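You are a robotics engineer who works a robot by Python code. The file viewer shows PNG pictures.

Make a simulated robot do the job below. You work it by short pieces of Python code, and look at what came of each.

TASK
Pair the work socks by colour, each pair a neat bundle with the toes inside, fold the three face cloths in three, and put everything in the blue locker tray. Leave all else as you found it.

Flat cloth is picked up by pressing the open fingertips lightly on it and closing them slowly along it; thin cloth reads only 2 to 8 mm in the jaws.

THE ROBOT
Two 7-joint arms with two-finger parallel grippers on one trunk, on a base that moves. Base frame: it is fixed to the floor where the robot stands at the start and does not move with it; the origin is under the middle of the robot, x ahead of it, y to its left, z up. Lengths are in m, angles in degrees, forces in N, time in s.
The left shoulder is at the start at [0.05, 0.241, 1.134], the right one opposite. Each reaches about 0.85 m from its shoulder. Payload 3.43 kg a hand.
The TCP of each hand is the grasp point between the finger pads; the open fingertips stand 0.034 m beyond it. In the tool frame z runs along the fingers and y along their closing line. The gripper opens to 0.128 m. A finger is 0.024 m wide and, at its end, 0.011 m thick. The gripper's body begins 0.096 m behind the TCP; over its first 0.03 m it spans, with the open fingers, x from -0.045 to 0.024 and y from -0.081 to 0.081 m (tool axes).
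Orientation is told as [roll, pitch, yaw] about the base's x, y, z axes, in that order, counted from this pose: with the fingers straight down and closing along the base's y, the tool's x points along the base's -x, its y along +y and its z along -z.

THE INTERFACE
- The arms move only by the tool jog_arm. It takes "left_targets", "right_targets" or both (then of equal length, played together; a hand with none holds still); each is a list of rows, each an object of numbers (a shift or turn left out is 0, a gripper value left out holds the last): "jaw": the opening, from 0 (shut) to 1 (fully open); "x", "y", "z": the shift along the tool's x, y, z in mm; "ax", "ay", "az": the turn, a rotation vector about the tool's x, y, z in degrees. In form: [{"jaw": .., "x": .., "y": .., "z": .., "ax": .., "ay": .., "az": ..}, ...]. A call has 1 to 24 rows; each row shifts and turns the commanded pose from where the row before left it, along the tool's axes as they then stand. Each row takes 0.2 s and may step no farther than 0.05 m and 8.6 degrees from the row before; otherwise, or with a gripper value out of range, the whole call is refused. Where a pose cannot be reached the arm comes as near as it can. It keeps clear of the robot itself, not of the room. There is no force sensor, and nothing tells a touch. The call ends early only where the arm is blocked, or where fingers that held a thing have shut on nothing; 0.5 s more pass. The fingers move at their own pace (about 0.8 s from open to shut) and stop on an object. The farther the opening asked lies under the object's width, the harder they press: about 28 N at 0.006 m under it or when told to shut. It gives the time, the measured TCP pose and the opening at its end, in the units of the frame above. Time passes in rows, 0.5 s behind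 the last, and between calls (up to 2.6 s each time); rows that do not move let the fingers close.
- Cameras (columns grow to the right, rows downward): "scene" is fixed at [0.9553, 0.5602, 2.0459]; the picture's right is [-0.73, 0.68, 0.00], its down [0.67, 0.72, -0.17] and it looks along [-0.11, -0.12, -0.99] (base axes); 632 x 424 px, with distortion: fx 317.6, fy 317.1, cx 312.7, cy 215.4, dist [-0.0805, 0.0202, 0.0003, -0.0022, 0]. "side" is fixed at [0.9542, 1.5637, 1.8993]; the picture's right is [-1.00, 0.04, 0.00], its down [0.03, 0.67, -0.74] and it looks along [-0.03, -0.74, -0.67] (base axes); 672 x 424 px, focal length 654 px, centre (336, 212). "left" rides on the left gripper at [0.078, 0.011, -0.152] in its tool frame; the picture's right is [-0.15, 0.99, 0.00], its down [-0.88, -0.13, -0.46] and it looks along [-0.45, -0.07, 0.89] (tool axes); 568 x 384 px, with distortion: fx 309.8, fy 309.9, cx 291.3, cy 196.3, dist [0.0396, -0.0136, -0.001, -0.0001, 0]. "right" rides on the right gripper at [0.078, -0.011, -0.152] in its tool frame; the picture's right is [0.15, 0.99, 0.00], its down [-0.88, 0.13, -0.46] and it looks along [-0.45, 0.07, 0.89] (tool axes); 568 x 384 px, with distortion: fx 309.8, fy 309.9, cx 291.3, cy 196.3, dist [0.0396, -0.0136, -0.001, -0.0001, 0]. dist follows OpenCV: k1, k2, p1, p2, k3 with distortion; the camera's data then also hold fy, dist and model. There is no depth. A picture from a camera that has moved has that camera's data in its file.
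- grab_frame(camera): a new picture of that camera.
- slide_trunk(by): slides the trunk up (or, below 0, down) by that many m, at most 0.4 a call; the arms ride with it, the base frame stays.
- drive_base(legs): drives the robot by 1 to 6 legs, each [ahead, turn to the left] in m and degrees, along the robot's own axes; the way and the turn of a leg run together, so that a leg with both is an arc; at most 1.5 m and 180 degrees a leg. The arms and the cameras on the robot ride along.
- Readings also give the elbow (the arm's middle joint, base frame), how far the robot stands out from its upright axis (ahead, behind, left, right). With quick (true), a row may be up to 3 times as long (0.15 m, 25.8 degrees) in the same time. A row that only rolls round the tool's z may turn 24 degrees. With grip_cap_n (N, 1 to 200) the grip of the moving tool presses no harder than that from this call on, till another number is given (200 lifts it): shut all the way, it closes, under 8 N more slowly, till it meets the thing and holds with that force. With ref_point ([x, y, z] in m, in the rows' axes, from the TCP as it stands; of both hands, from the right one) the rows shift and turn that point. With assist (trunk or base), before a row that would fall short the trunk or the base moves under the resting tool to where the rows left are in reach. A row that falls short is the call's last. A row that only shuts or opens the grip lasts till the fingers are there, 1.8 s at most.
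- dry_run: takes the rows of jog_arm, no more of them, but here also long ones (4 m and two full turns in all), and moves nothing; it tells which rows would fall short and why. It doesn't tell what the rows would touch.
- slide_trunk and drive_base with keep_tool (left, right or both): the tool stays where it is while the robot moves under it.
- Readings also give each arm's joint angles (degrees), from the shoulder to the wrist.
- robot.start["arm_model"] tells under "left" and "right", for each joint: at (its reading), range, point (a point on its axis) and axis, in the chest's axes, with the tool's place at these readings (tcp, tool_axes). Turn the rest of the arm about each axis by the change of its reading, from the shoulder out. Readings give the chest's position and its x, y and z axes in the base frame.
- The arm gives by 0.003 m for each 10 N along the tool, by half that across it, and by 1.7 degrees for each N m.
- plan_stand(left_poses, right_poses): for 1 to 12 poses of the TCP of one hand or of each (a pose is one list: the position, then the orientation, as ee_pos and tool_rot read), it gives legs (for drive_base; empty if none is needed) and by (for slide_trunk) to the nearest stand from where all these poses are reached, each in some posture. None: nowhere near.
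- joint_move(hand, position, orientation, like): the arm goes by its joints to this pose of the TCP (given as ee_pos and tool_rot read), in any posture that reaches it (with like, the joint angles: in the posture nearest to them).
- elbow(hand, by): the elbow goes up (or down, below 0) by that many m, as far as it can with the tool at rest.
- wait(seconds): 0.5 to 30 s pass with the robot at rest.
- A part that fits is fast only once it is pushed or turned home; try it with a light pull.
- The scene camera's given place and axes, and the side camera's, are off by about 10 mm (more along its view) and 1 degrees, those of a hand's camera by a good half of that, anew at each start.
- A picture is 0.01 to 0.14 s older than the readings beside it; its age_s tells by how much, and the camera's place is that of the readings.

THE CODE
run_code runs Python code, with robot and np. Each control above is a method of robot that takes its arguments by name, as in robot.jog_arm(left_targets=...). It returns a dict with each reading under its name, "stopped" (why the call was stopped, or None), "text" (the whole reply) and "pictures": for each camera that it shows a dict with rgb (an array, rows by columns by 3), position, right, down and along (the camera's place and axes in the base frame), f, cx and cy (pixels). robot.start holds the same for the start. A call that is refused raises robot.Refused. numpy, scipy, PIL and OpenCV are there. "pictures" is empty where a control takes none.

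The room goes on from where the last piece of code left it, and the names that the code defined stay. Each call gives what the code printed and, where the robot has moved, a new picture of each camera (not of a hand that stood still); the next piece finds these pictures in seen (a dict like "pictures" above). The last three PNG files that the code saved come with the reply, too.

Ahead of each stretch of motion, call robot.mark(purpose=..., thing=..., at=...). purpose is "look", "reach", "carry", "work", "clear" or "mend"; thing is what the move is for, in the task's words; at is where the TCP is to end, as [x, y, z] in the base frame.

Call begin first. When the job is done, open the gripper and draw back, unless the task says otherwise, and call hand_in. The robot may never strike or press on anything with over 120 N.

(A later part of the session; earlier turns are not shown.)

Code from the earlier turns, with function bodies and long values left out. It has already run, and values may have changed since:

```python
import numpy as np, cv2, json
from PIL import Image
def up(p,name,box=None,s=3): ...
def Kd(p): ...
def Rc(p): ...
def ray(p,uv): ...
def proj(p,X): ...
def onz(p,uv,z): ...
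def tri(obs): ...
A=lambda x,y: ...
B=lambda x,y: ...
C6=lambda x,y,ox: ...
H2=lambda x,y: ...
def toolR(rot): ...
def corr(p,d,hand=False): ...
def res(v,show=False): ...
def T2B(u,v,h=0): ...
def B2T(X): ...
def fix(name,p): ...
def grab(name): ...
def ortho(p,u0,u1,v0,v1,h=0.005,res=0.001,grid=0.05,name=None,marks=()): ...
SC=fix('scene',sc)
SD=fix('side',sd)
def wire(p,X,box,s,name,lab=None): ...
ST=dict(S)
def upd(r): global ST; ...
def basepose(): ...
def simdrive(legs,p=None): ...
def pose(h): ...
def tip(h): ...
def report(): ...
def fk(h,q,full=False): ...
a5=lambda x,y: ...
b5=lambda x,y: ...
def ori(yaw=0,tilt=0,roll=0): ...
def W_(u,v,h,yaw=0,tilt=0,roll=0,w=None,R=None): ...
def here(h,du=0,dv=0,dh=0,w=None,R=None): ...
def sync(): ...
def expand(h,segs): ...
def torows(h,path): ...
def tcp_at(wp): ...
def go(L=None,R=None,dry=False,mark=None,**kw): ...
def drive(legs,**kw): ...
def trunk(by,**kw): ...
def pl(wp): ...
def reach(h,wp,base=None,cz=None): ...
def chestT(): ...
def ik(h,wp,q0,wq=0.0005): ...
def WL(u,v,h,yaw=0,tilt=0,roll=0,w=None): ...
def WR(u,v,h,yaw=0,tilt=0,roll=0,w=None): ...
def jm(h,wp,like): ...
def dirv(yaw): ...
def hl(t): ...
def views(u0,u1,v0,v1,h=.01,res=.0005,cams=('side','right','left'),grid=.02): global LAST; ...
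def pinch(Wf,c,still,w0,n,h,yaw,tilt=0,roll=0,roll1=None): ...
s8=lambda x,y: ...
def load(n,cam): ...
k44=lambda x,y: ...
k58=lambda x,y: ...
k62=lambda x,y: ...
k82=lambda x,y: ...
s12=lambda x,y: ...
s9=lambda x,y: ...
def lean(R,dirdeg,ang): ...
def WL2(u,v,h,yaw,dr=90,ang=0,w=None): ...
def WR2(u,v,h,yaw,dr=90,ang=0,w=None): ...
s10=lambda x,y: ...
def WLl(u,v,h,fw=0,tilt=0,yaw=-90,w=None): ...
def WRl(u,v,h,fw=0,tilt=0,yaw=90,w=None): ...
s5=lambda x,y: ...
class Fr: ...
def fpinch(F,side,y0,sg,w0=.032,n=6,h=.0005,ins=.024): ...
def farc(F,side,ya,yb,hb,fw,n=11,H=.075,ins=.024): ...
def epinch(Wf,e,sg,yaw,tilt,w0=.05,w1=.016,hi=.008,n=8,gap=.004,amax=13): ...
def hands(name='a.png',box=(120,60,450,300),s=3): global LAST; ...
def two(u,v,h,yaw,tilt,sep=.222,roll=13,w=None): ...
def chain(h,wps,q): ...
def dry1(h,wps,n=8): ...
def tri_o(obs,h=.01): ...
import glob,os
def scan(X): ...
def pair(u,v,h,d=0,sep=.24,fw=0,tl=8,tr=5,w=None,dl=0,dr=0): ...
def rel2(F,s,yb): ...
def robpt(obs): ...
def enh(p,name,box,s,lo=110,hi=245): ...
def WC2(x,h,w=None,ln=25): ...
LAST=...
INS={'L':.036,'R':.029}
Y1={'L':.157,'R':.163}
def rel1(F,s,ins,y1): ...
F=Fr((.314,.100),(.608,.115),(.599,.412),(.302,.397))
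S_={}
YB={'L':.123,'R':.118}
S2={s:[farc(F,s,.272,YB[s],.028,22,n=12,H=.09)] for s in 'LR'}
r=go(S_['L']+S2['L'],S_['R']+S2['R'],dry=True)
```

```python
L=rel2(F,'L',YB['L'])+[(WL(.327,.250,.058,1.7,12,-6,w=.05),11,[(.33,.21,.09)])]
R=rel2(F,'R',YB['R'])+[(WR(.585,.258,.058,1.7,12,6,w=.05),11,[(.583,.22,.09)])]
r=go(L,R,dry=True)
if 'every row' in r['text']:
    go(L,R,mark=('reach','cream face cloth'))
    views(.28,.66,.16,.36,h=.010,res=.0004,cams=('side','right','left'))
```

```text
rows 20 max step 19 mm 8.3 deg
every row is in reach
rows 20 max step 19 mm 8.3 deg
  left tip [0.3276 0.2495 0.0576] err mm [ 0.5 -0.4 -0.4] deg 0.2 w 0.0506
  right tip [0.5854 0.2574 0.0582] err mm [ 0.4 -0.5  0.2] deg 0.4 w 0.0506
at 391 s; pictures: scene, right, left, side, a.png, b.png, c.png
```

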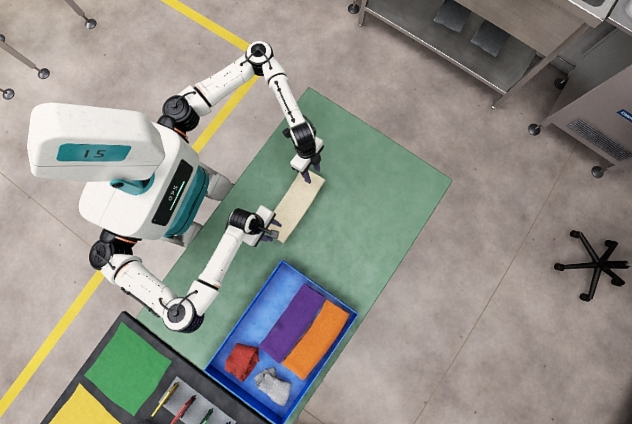

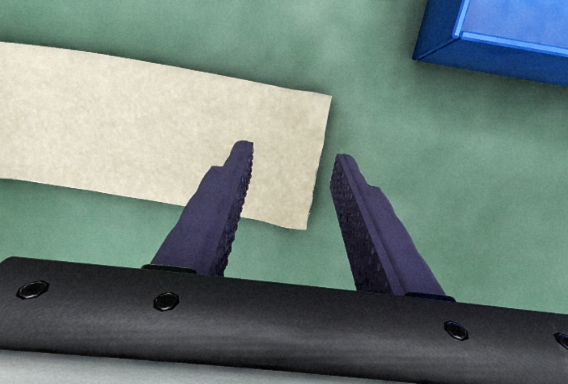

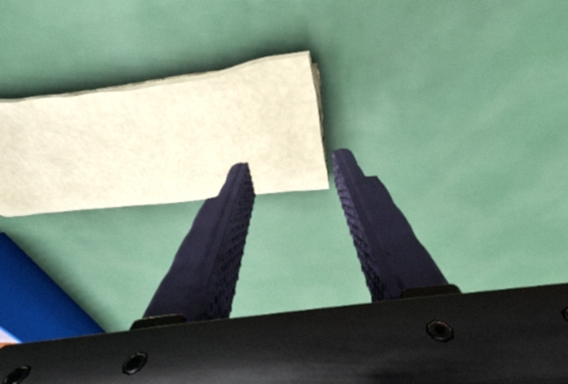

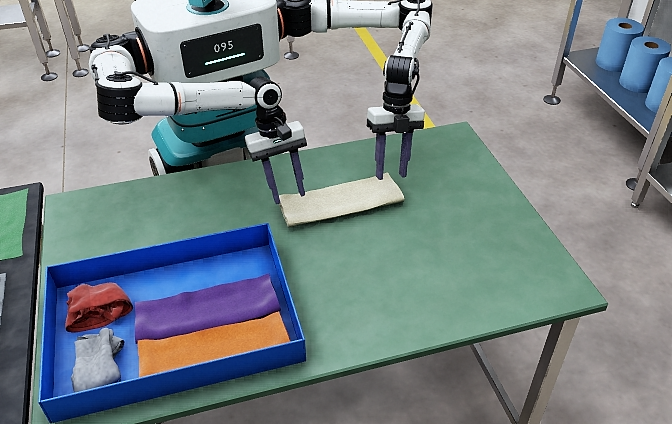

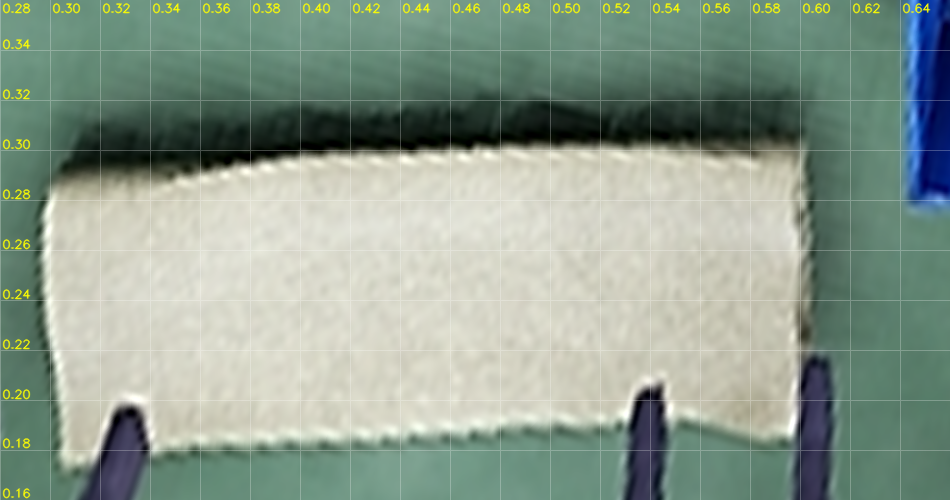

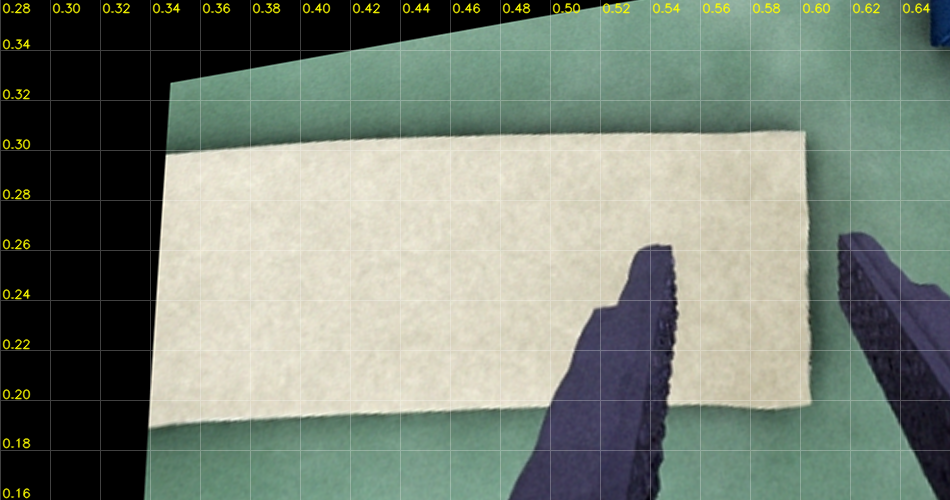

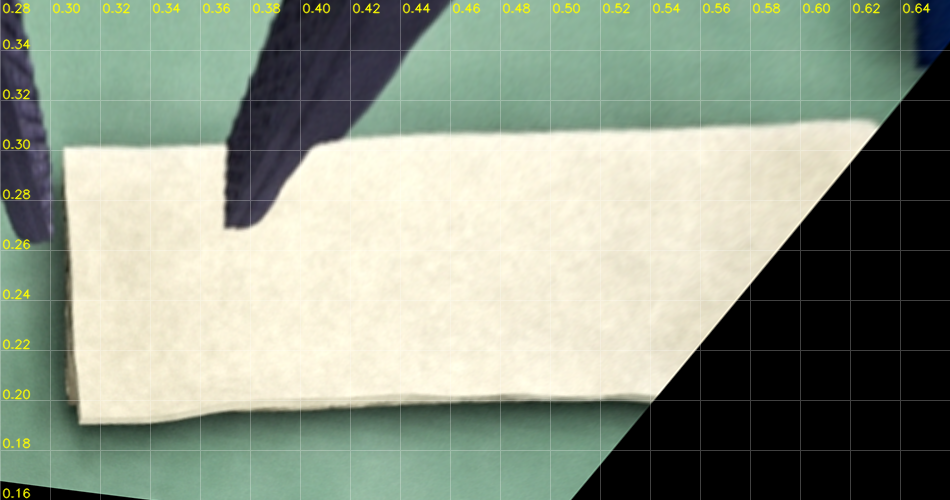

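```python
aL,cL,PiL=epinch(WL,(.305,.247),1,1.5,10)
aR,cR,PiR=epinch(WR,(.604,.254),-1,1.5,10)
a0,b0=two(.56,.30,.15,1,11,sep=.224); a1,b1=two(.816,.412,.13,0,11,sep=.224,roll=12); a2,b2=two(.816,.404,.018,0,11,sep=.224,roll=12)
r=go(aL+cL+[(a0,6),(a1,9),(a2,6)],aR+cR+[(b0,6),(b1,9),(b2,6)],dry=True)
if 'every row' in r['text']:
    go(aL+cL,aR+cR,mark=('reach','cream face cloth'))
    hands(); up(LAST['side'],'b.png',(230,130,440,260),5)
```

```text
rows 36 max step 31 mm 1.9 deg
every row is in reach
rows 15 max step 13 mm 1.9 deg
  left tip [0.3431 0.2469 0.0092] err mm [ 0.1 -1.1  2.5] deg 0.3 w 0.0118
  right tip [0.5667 0.252  0.0104] err mm [ 0.7 -0.9  3.7] deg 0.2 w 0.0122
at 395 s; pictures: scene, right, left, side, a.png, b.png
```

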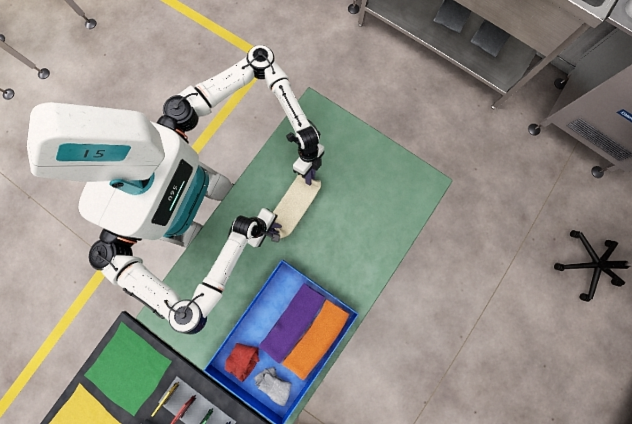

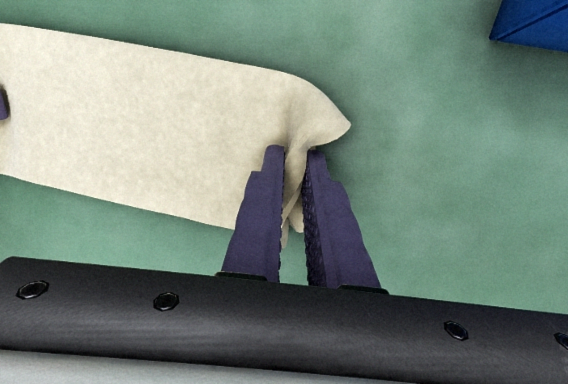

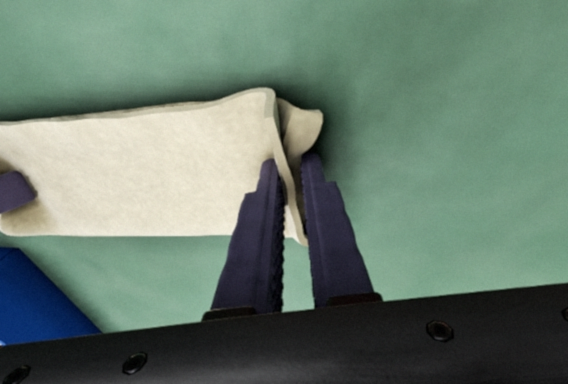

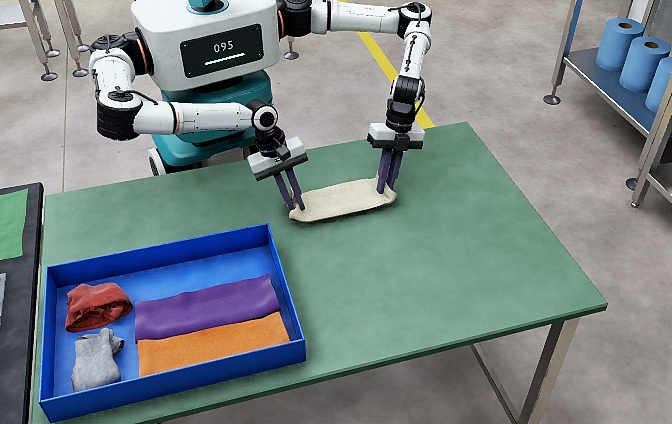

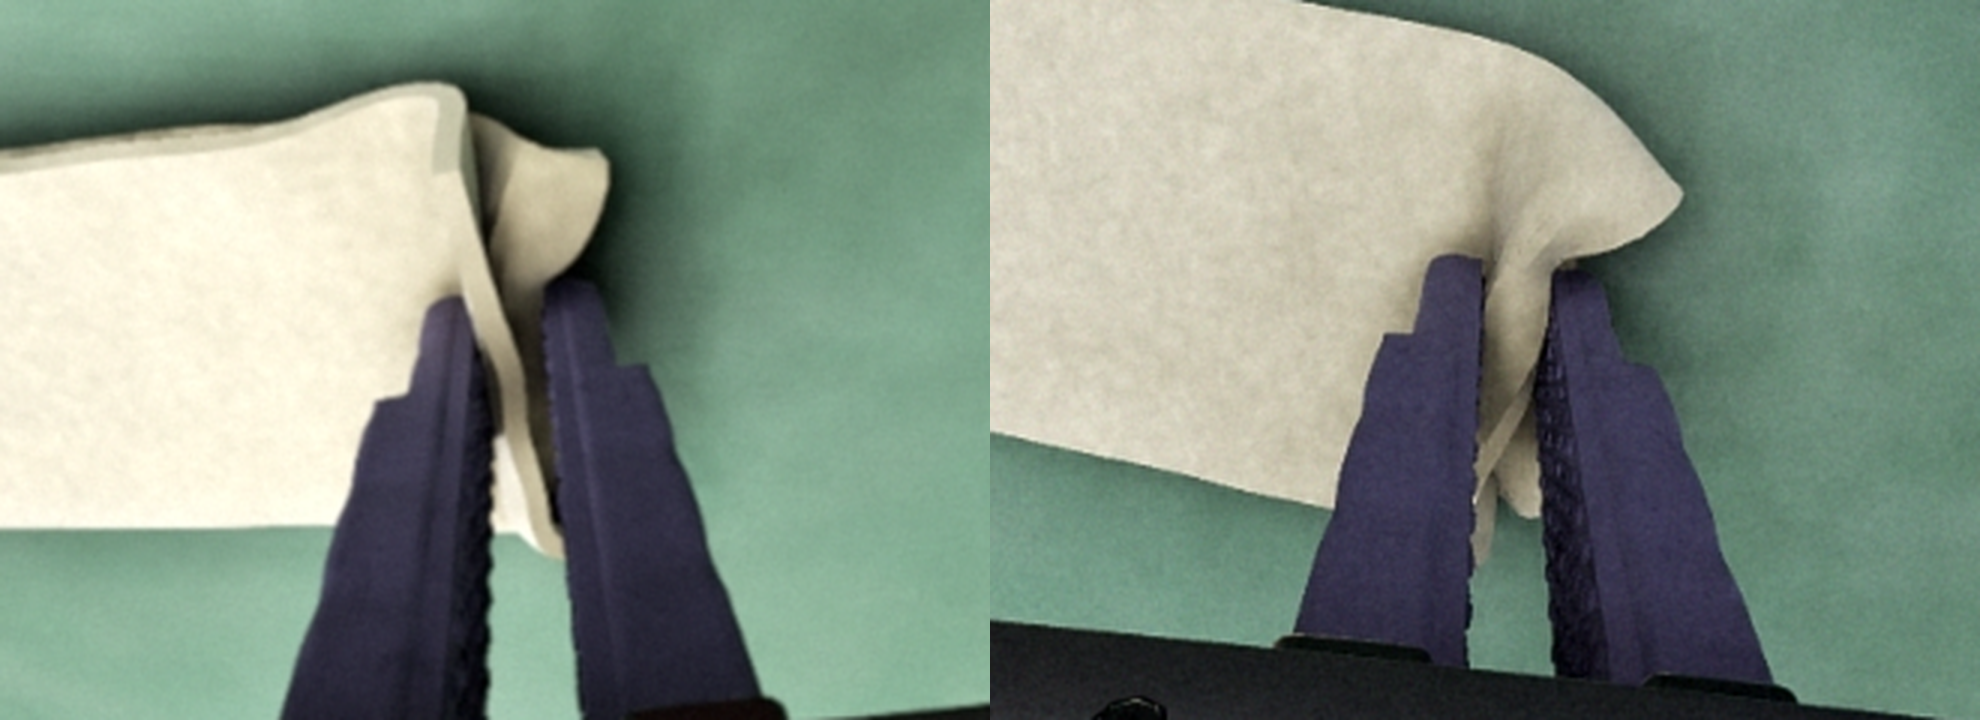

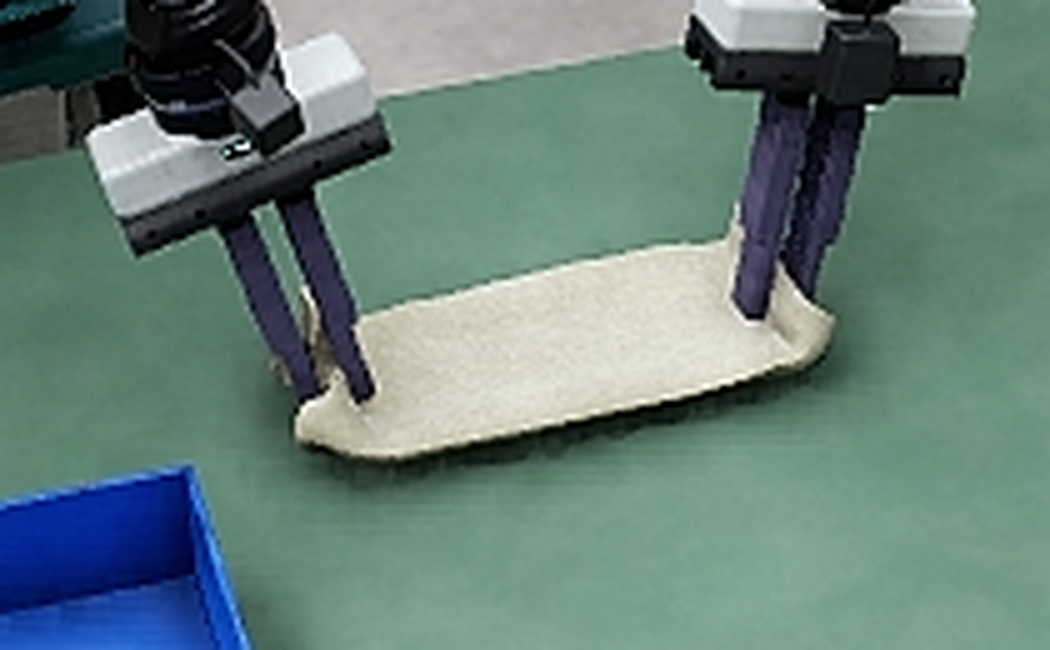

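```python
a1,b1=two(.816,.411,.125,0,11,sep=.224,roll=12); a2,b2=two(.816,.404,.016,0,11,sep=.224,roll=12)
c1=np.array([.455,.25,.21]); c2=np.array([.70,.37,.18]); d=np.array([.112,0,0])
L=[(a1,16,[tuple(c1-d),tuple(c2-d)]),(a2,6,[(.704,.412,.03)])]; R=[(b1,16,[tuple(c1+d),tuple(c2+d)]),(b2,6,[(.928,.412,.03)])]
print([B2T(x[0]).round(3).tolist() for x in expand('right',R)])
r=go(L,R,dry=True)
if 'every row' in r['text']:
    go(L,R,mark=('carry','cream face cloth'))
    hands(box=(0,0,568,300),s=2); up(LAST['side'],'b.png',(60,180,330,380),4); report()
```

```text
[[0.568, 0.254, 0.037], [0.575, 0.256, 0.067], [0.588, 0.262, 0.094], [0.606, 0.27, 0.118], [0.628, 0.281, 0.136], [0.653, 0.292, 0.149], [0.68, 0.304, 0.158], [0.707, 0.317, 0.163], [0.735, 0.33, 0.165], [0.763, 0.342, 0.165], [0.791, 0.355, 0.163], [0.819, 0.367, 0.159], [0.847, 0.379, 0.153], [0.874, 0.39, 0.146], [0.901, 0.401, 0.136], [0.928, 0.411, 0.125], [0.928, 0.411, 0.107], [0.928, 0.411, 0.088], [0.928, 0.411, 0.07], [0.928, 0.41, 0.052], [0.928, 0.408, 0.034], [0.928, 0.404, 0.016]]
rows 22 max step 31 mm 0.1 deg
every row is in reach
rows 22 max step 31 mm 0.1 deg
  left tip [0.7042 0.4035 0.0177] err mm [ 0.1 -0.5  1.7] deg 0.4 w 0.0112
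  right tip [0.9274 0.4036 0.0179] err mm [-0.6 -0.5  1.9] deg 0.1 w 0.0112
t 400.2 base [  0.697  -0.163 102.578] chest z 1.1323 out [0.58, 0.28, 0.3, 0.59]
left tip [0.7042 0.4035 0.0177] z [ 0.21  0.19 -0.96] y [-0.98  0.03 -0.21] w 0.0112 q [88.4, -4.5, -95.0, 57.9, 90.8, -68.7, 49.1] elb [0.43 0.15 0.3 ]
right tip [0.9274 0.4036 0.0179] z [-0.21  0.19 -0.96] y [ 0.98  0.04 -0.2 ] w 0.0112 q [95.8, 69.5, -103.6, 101.3, -88.4, 65.5, 42.7] elb [1.18 0.13 0.32]
at 400 s; pictures: scene, right, left, side, b.png
```

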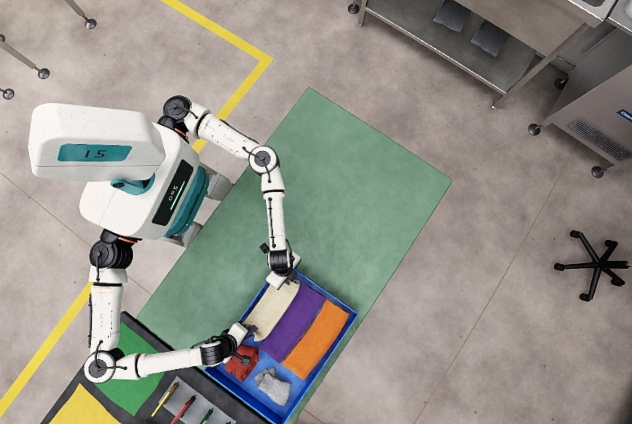

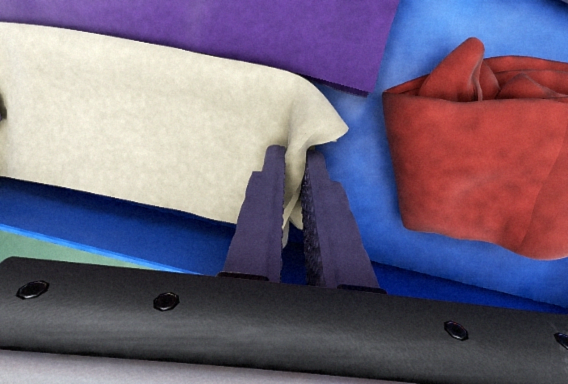

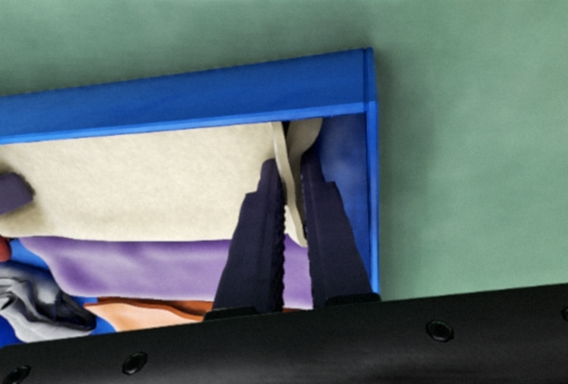

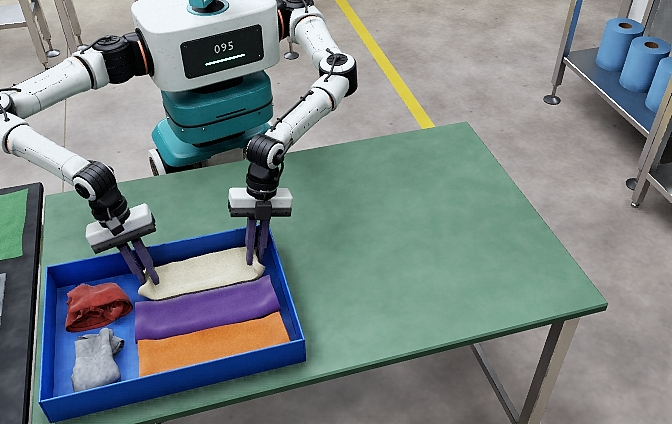

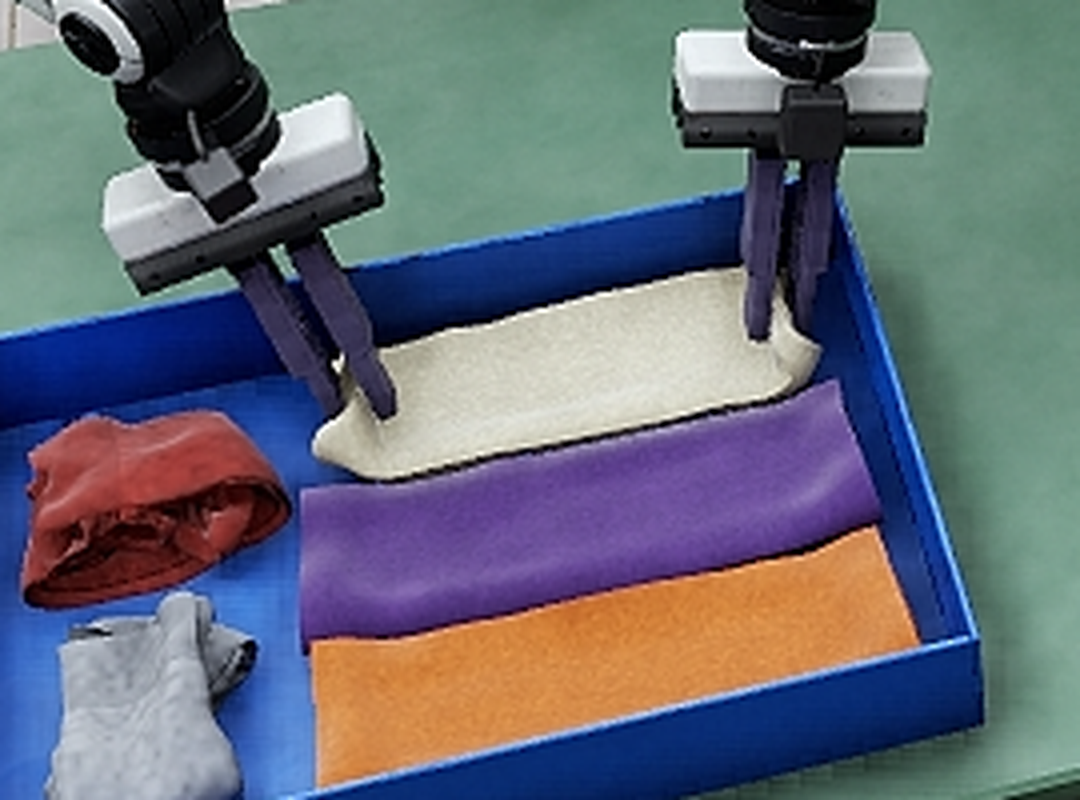

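```python
L=[(WL(.708,.404,.016,0,11,-11,w=.030),4),(None,1),(WL(.707,.403,.06,0,11,-8),3),(WL(.68,.385,.16,0,11,-4,w=.05),4)]
R=[(WR(.930,.404,.016,0,11,11,w=.032),4),(None,1),(WR(.934,.403,.06,0,11,9),3),(WR(.945,.385,.16,0,14,4,w=.05),4)]
r=go(L,R,dry=True)
if 'every row' in r['text']:
    go(L,R,mark=('clear','cream face cloth'))
    views(.62,1.16,.30,.72,h=.02,res=.0005,cams=('side','right','scene'))
```

```text
rows 12 max step 26 mm 1.5 deg
every row is in reach
rows 12 max step 26 mm 1.5 deg
  left tip [0.6794 0.3854 0.1604] err mm [-0.6  0.5  0.4] deg 0.4 w 0.0502
  right tip [0.9445 0.3847 0.1599] err mm [-0.4 -0.1 -0.1] deg 0.4 w 0.0506
at 403 s; pictures: scene, right, left, side, a.png, b.png, c.png
```

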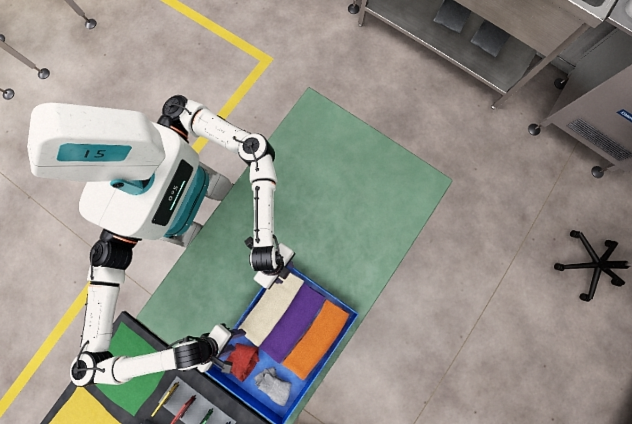

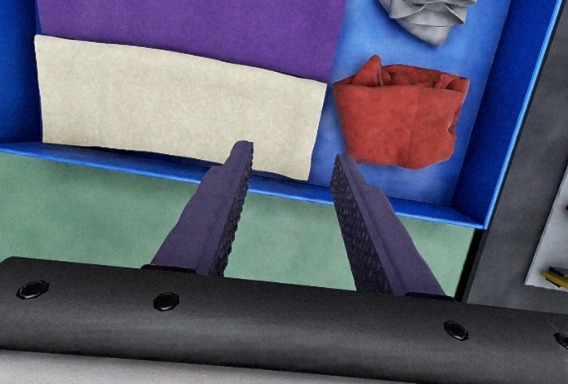

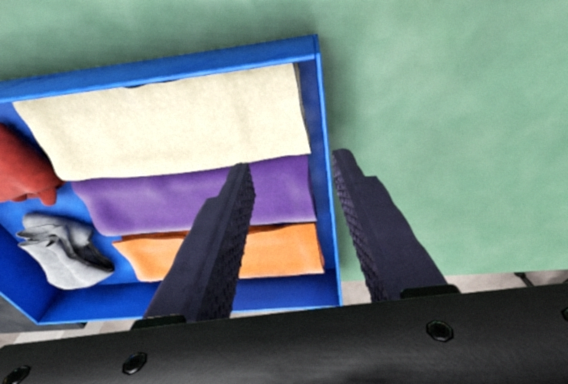

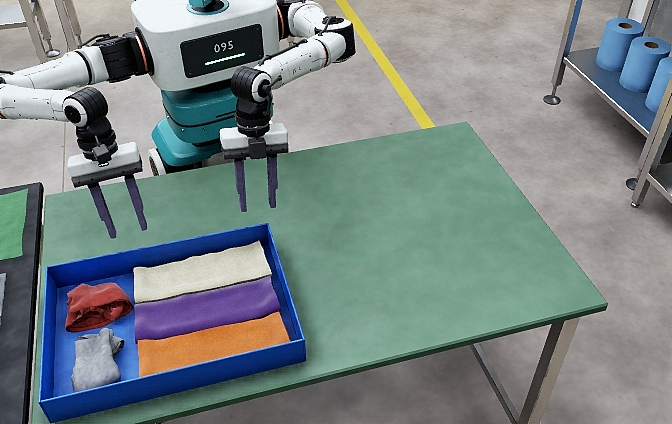

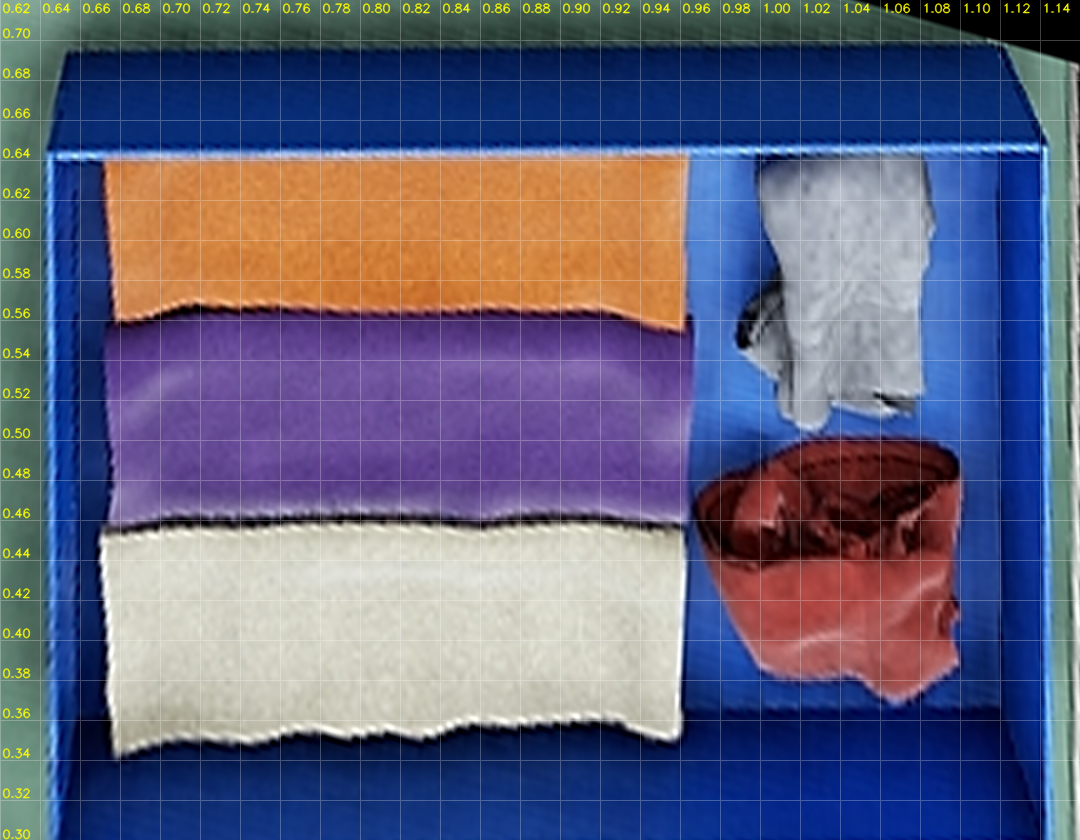

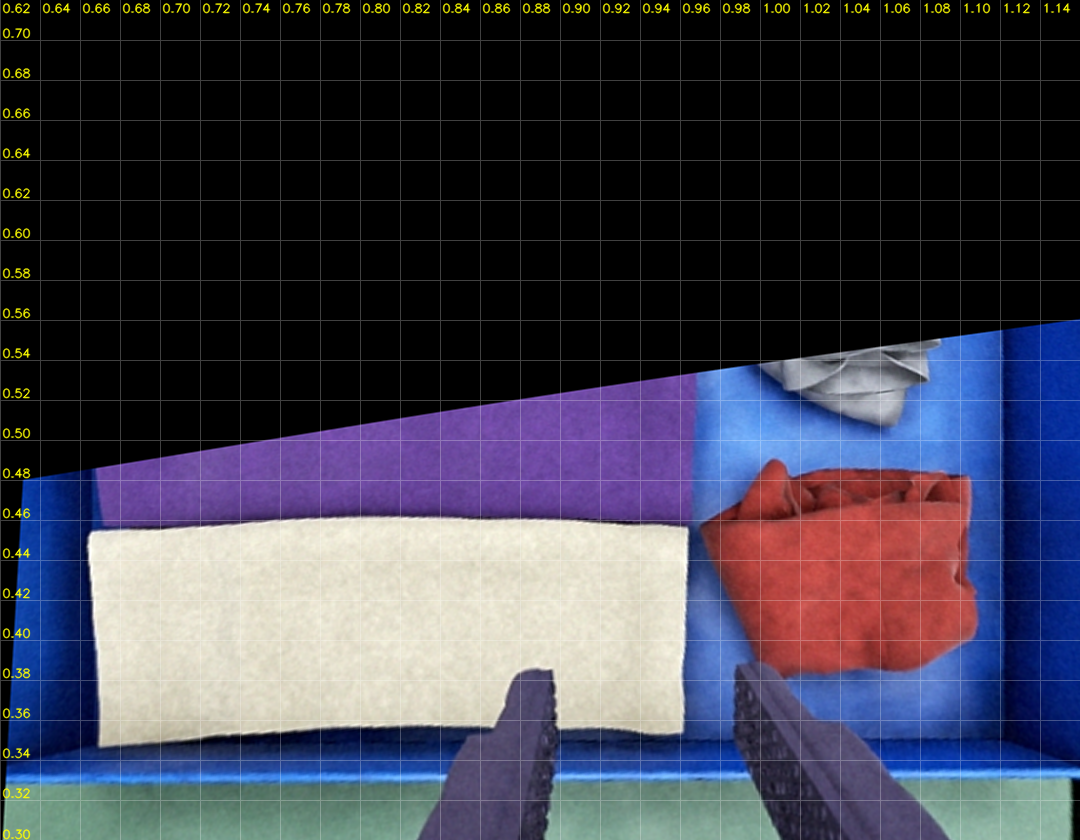

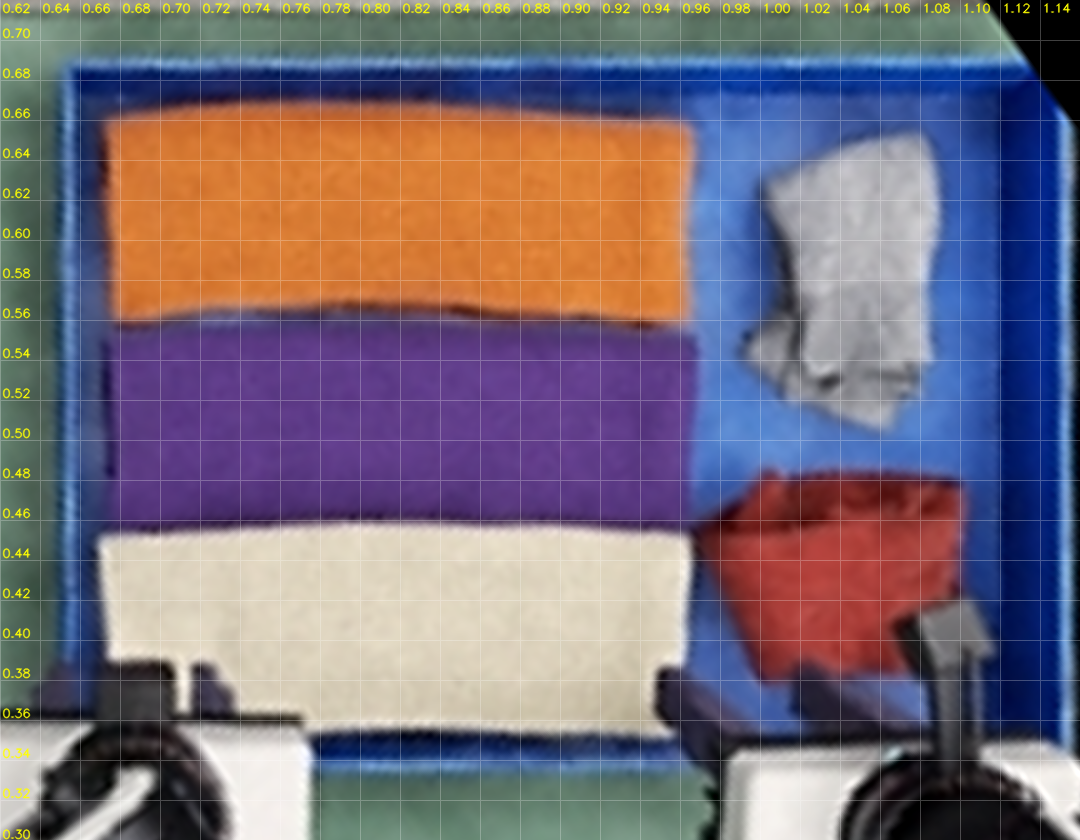

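```python
L=[(WL(.50,.22,.20,0,5,0,w=.10),8)]; R=[(WR(.86,.21,.20,0,5,0,w=.10),8)]
r=go(L,R,dry=True)
if 'every row' in r['text']:
    go(L,R,mark=('clear','blue locker tray'))
sc=grab('scene'); sd=grab('side')
Image.fromarray(np.vstack([np.hstack([SC['rgb'],SD['rgb']]),np.hstack([sc['rgb'],sd['rgb']])])).save('a.png')
up(sd,'b.png',(30,215,320,424),5)
up(load(258,'right') if os.path.exists('pics/258_right.png') else LAST['right'],'c.png',(300,40,520,310),4)
report()
```

```text
rows 8 max step 30 mm 1.2 deg
every row is in reach
rows 8 max step 30 mm 1.2 deg
  left tip [0.5002 0.2199 0.2003] err mm [ 0.1 -0.2  0.3] deg 0.3 w 0.1002
  right tip [0.8604 0.2101 0.2007] err mm [ 0.2 -0.   0.7] deg 0.4 w 0.1005
t 405.2 base [  0.697  -0.163 102.578] chest z 1.1319 out [0.45, 0.28, 0.46, 0.56]
left tip [0.5002 0.2199 0.2003] z [ 0.    0.09 -1.  ] y [-1. -0. -0.] w 0.1002 q [109.7, 34.3, -84.0, 107.0, 106.3, -98.6, 62.3] elb [0.25 0.05 0.4 ]
right tip [0.8604 0.2101 0.2007] z [ 0.    0.09 -1.  ] y [1.   0.   0.01] w 0.1005 q [122.8, 60.3, -91.1, 128.9, -64.9, 100.4, 82.7] elb [1.15 0.14 0.4 ]
at 405 s; pictures: scene, right, left, side, a.png, b.png, c.png
```

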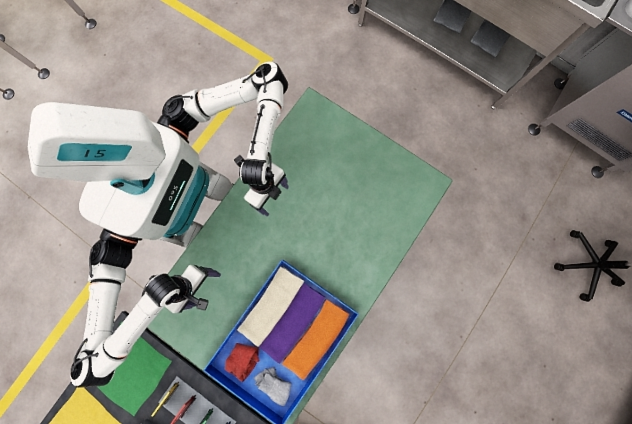

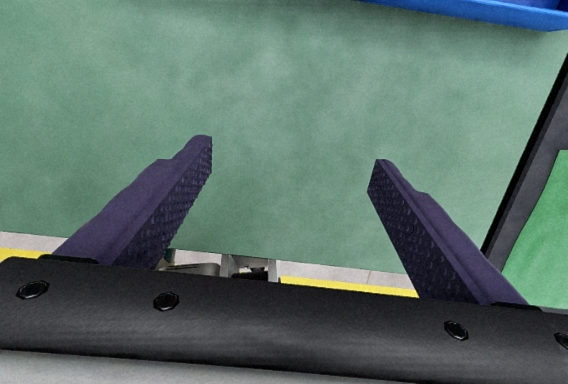

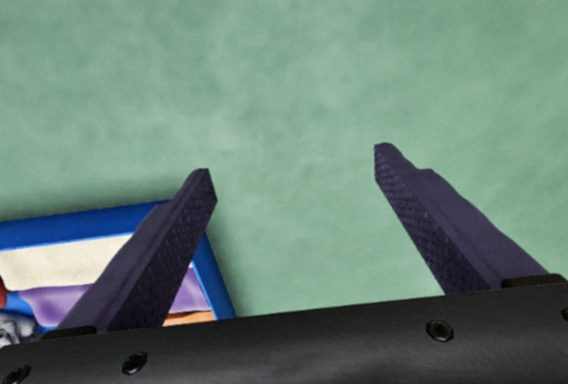

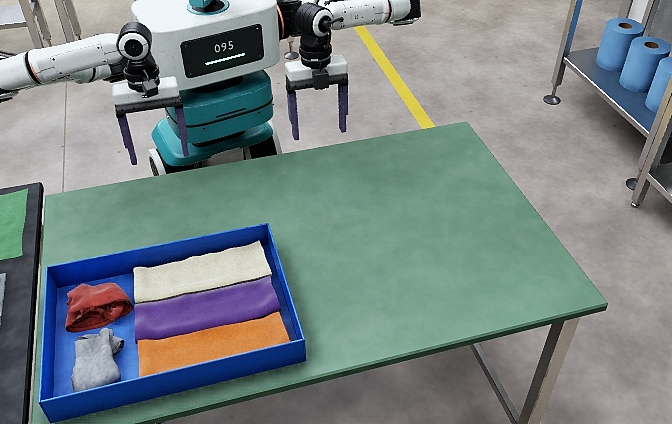

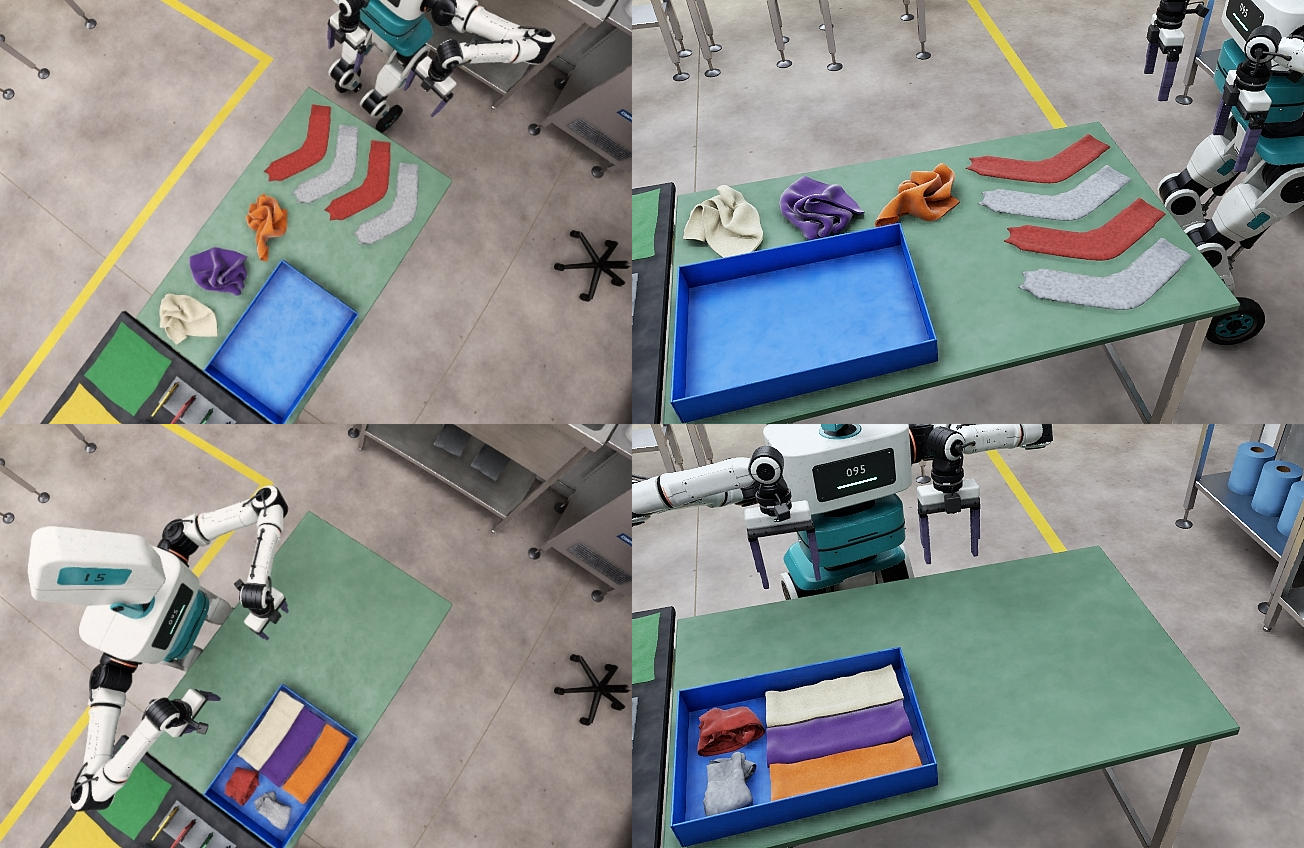

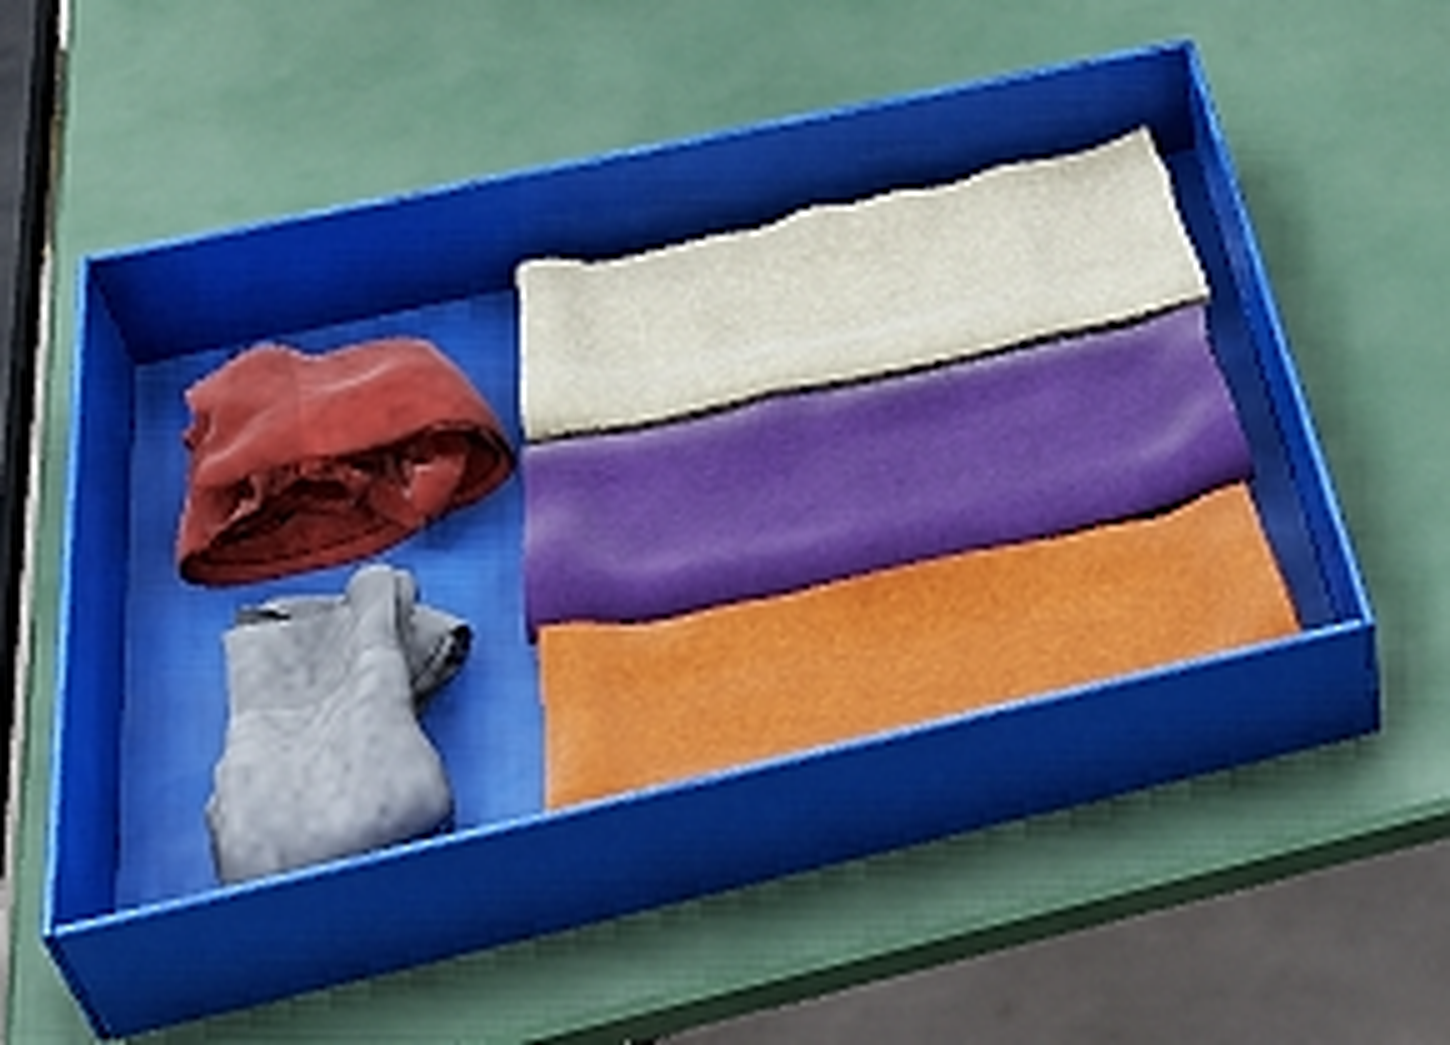

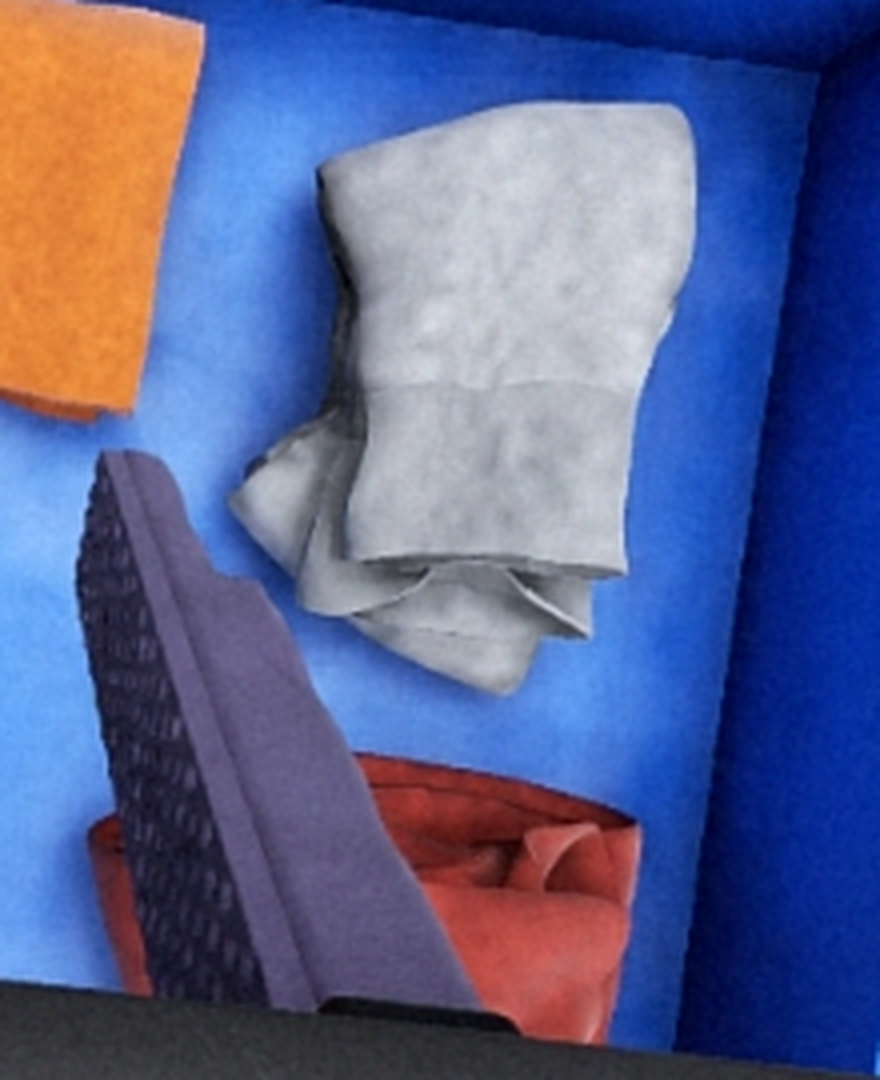

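Request:
hand_in()

```text
Handed in.
```

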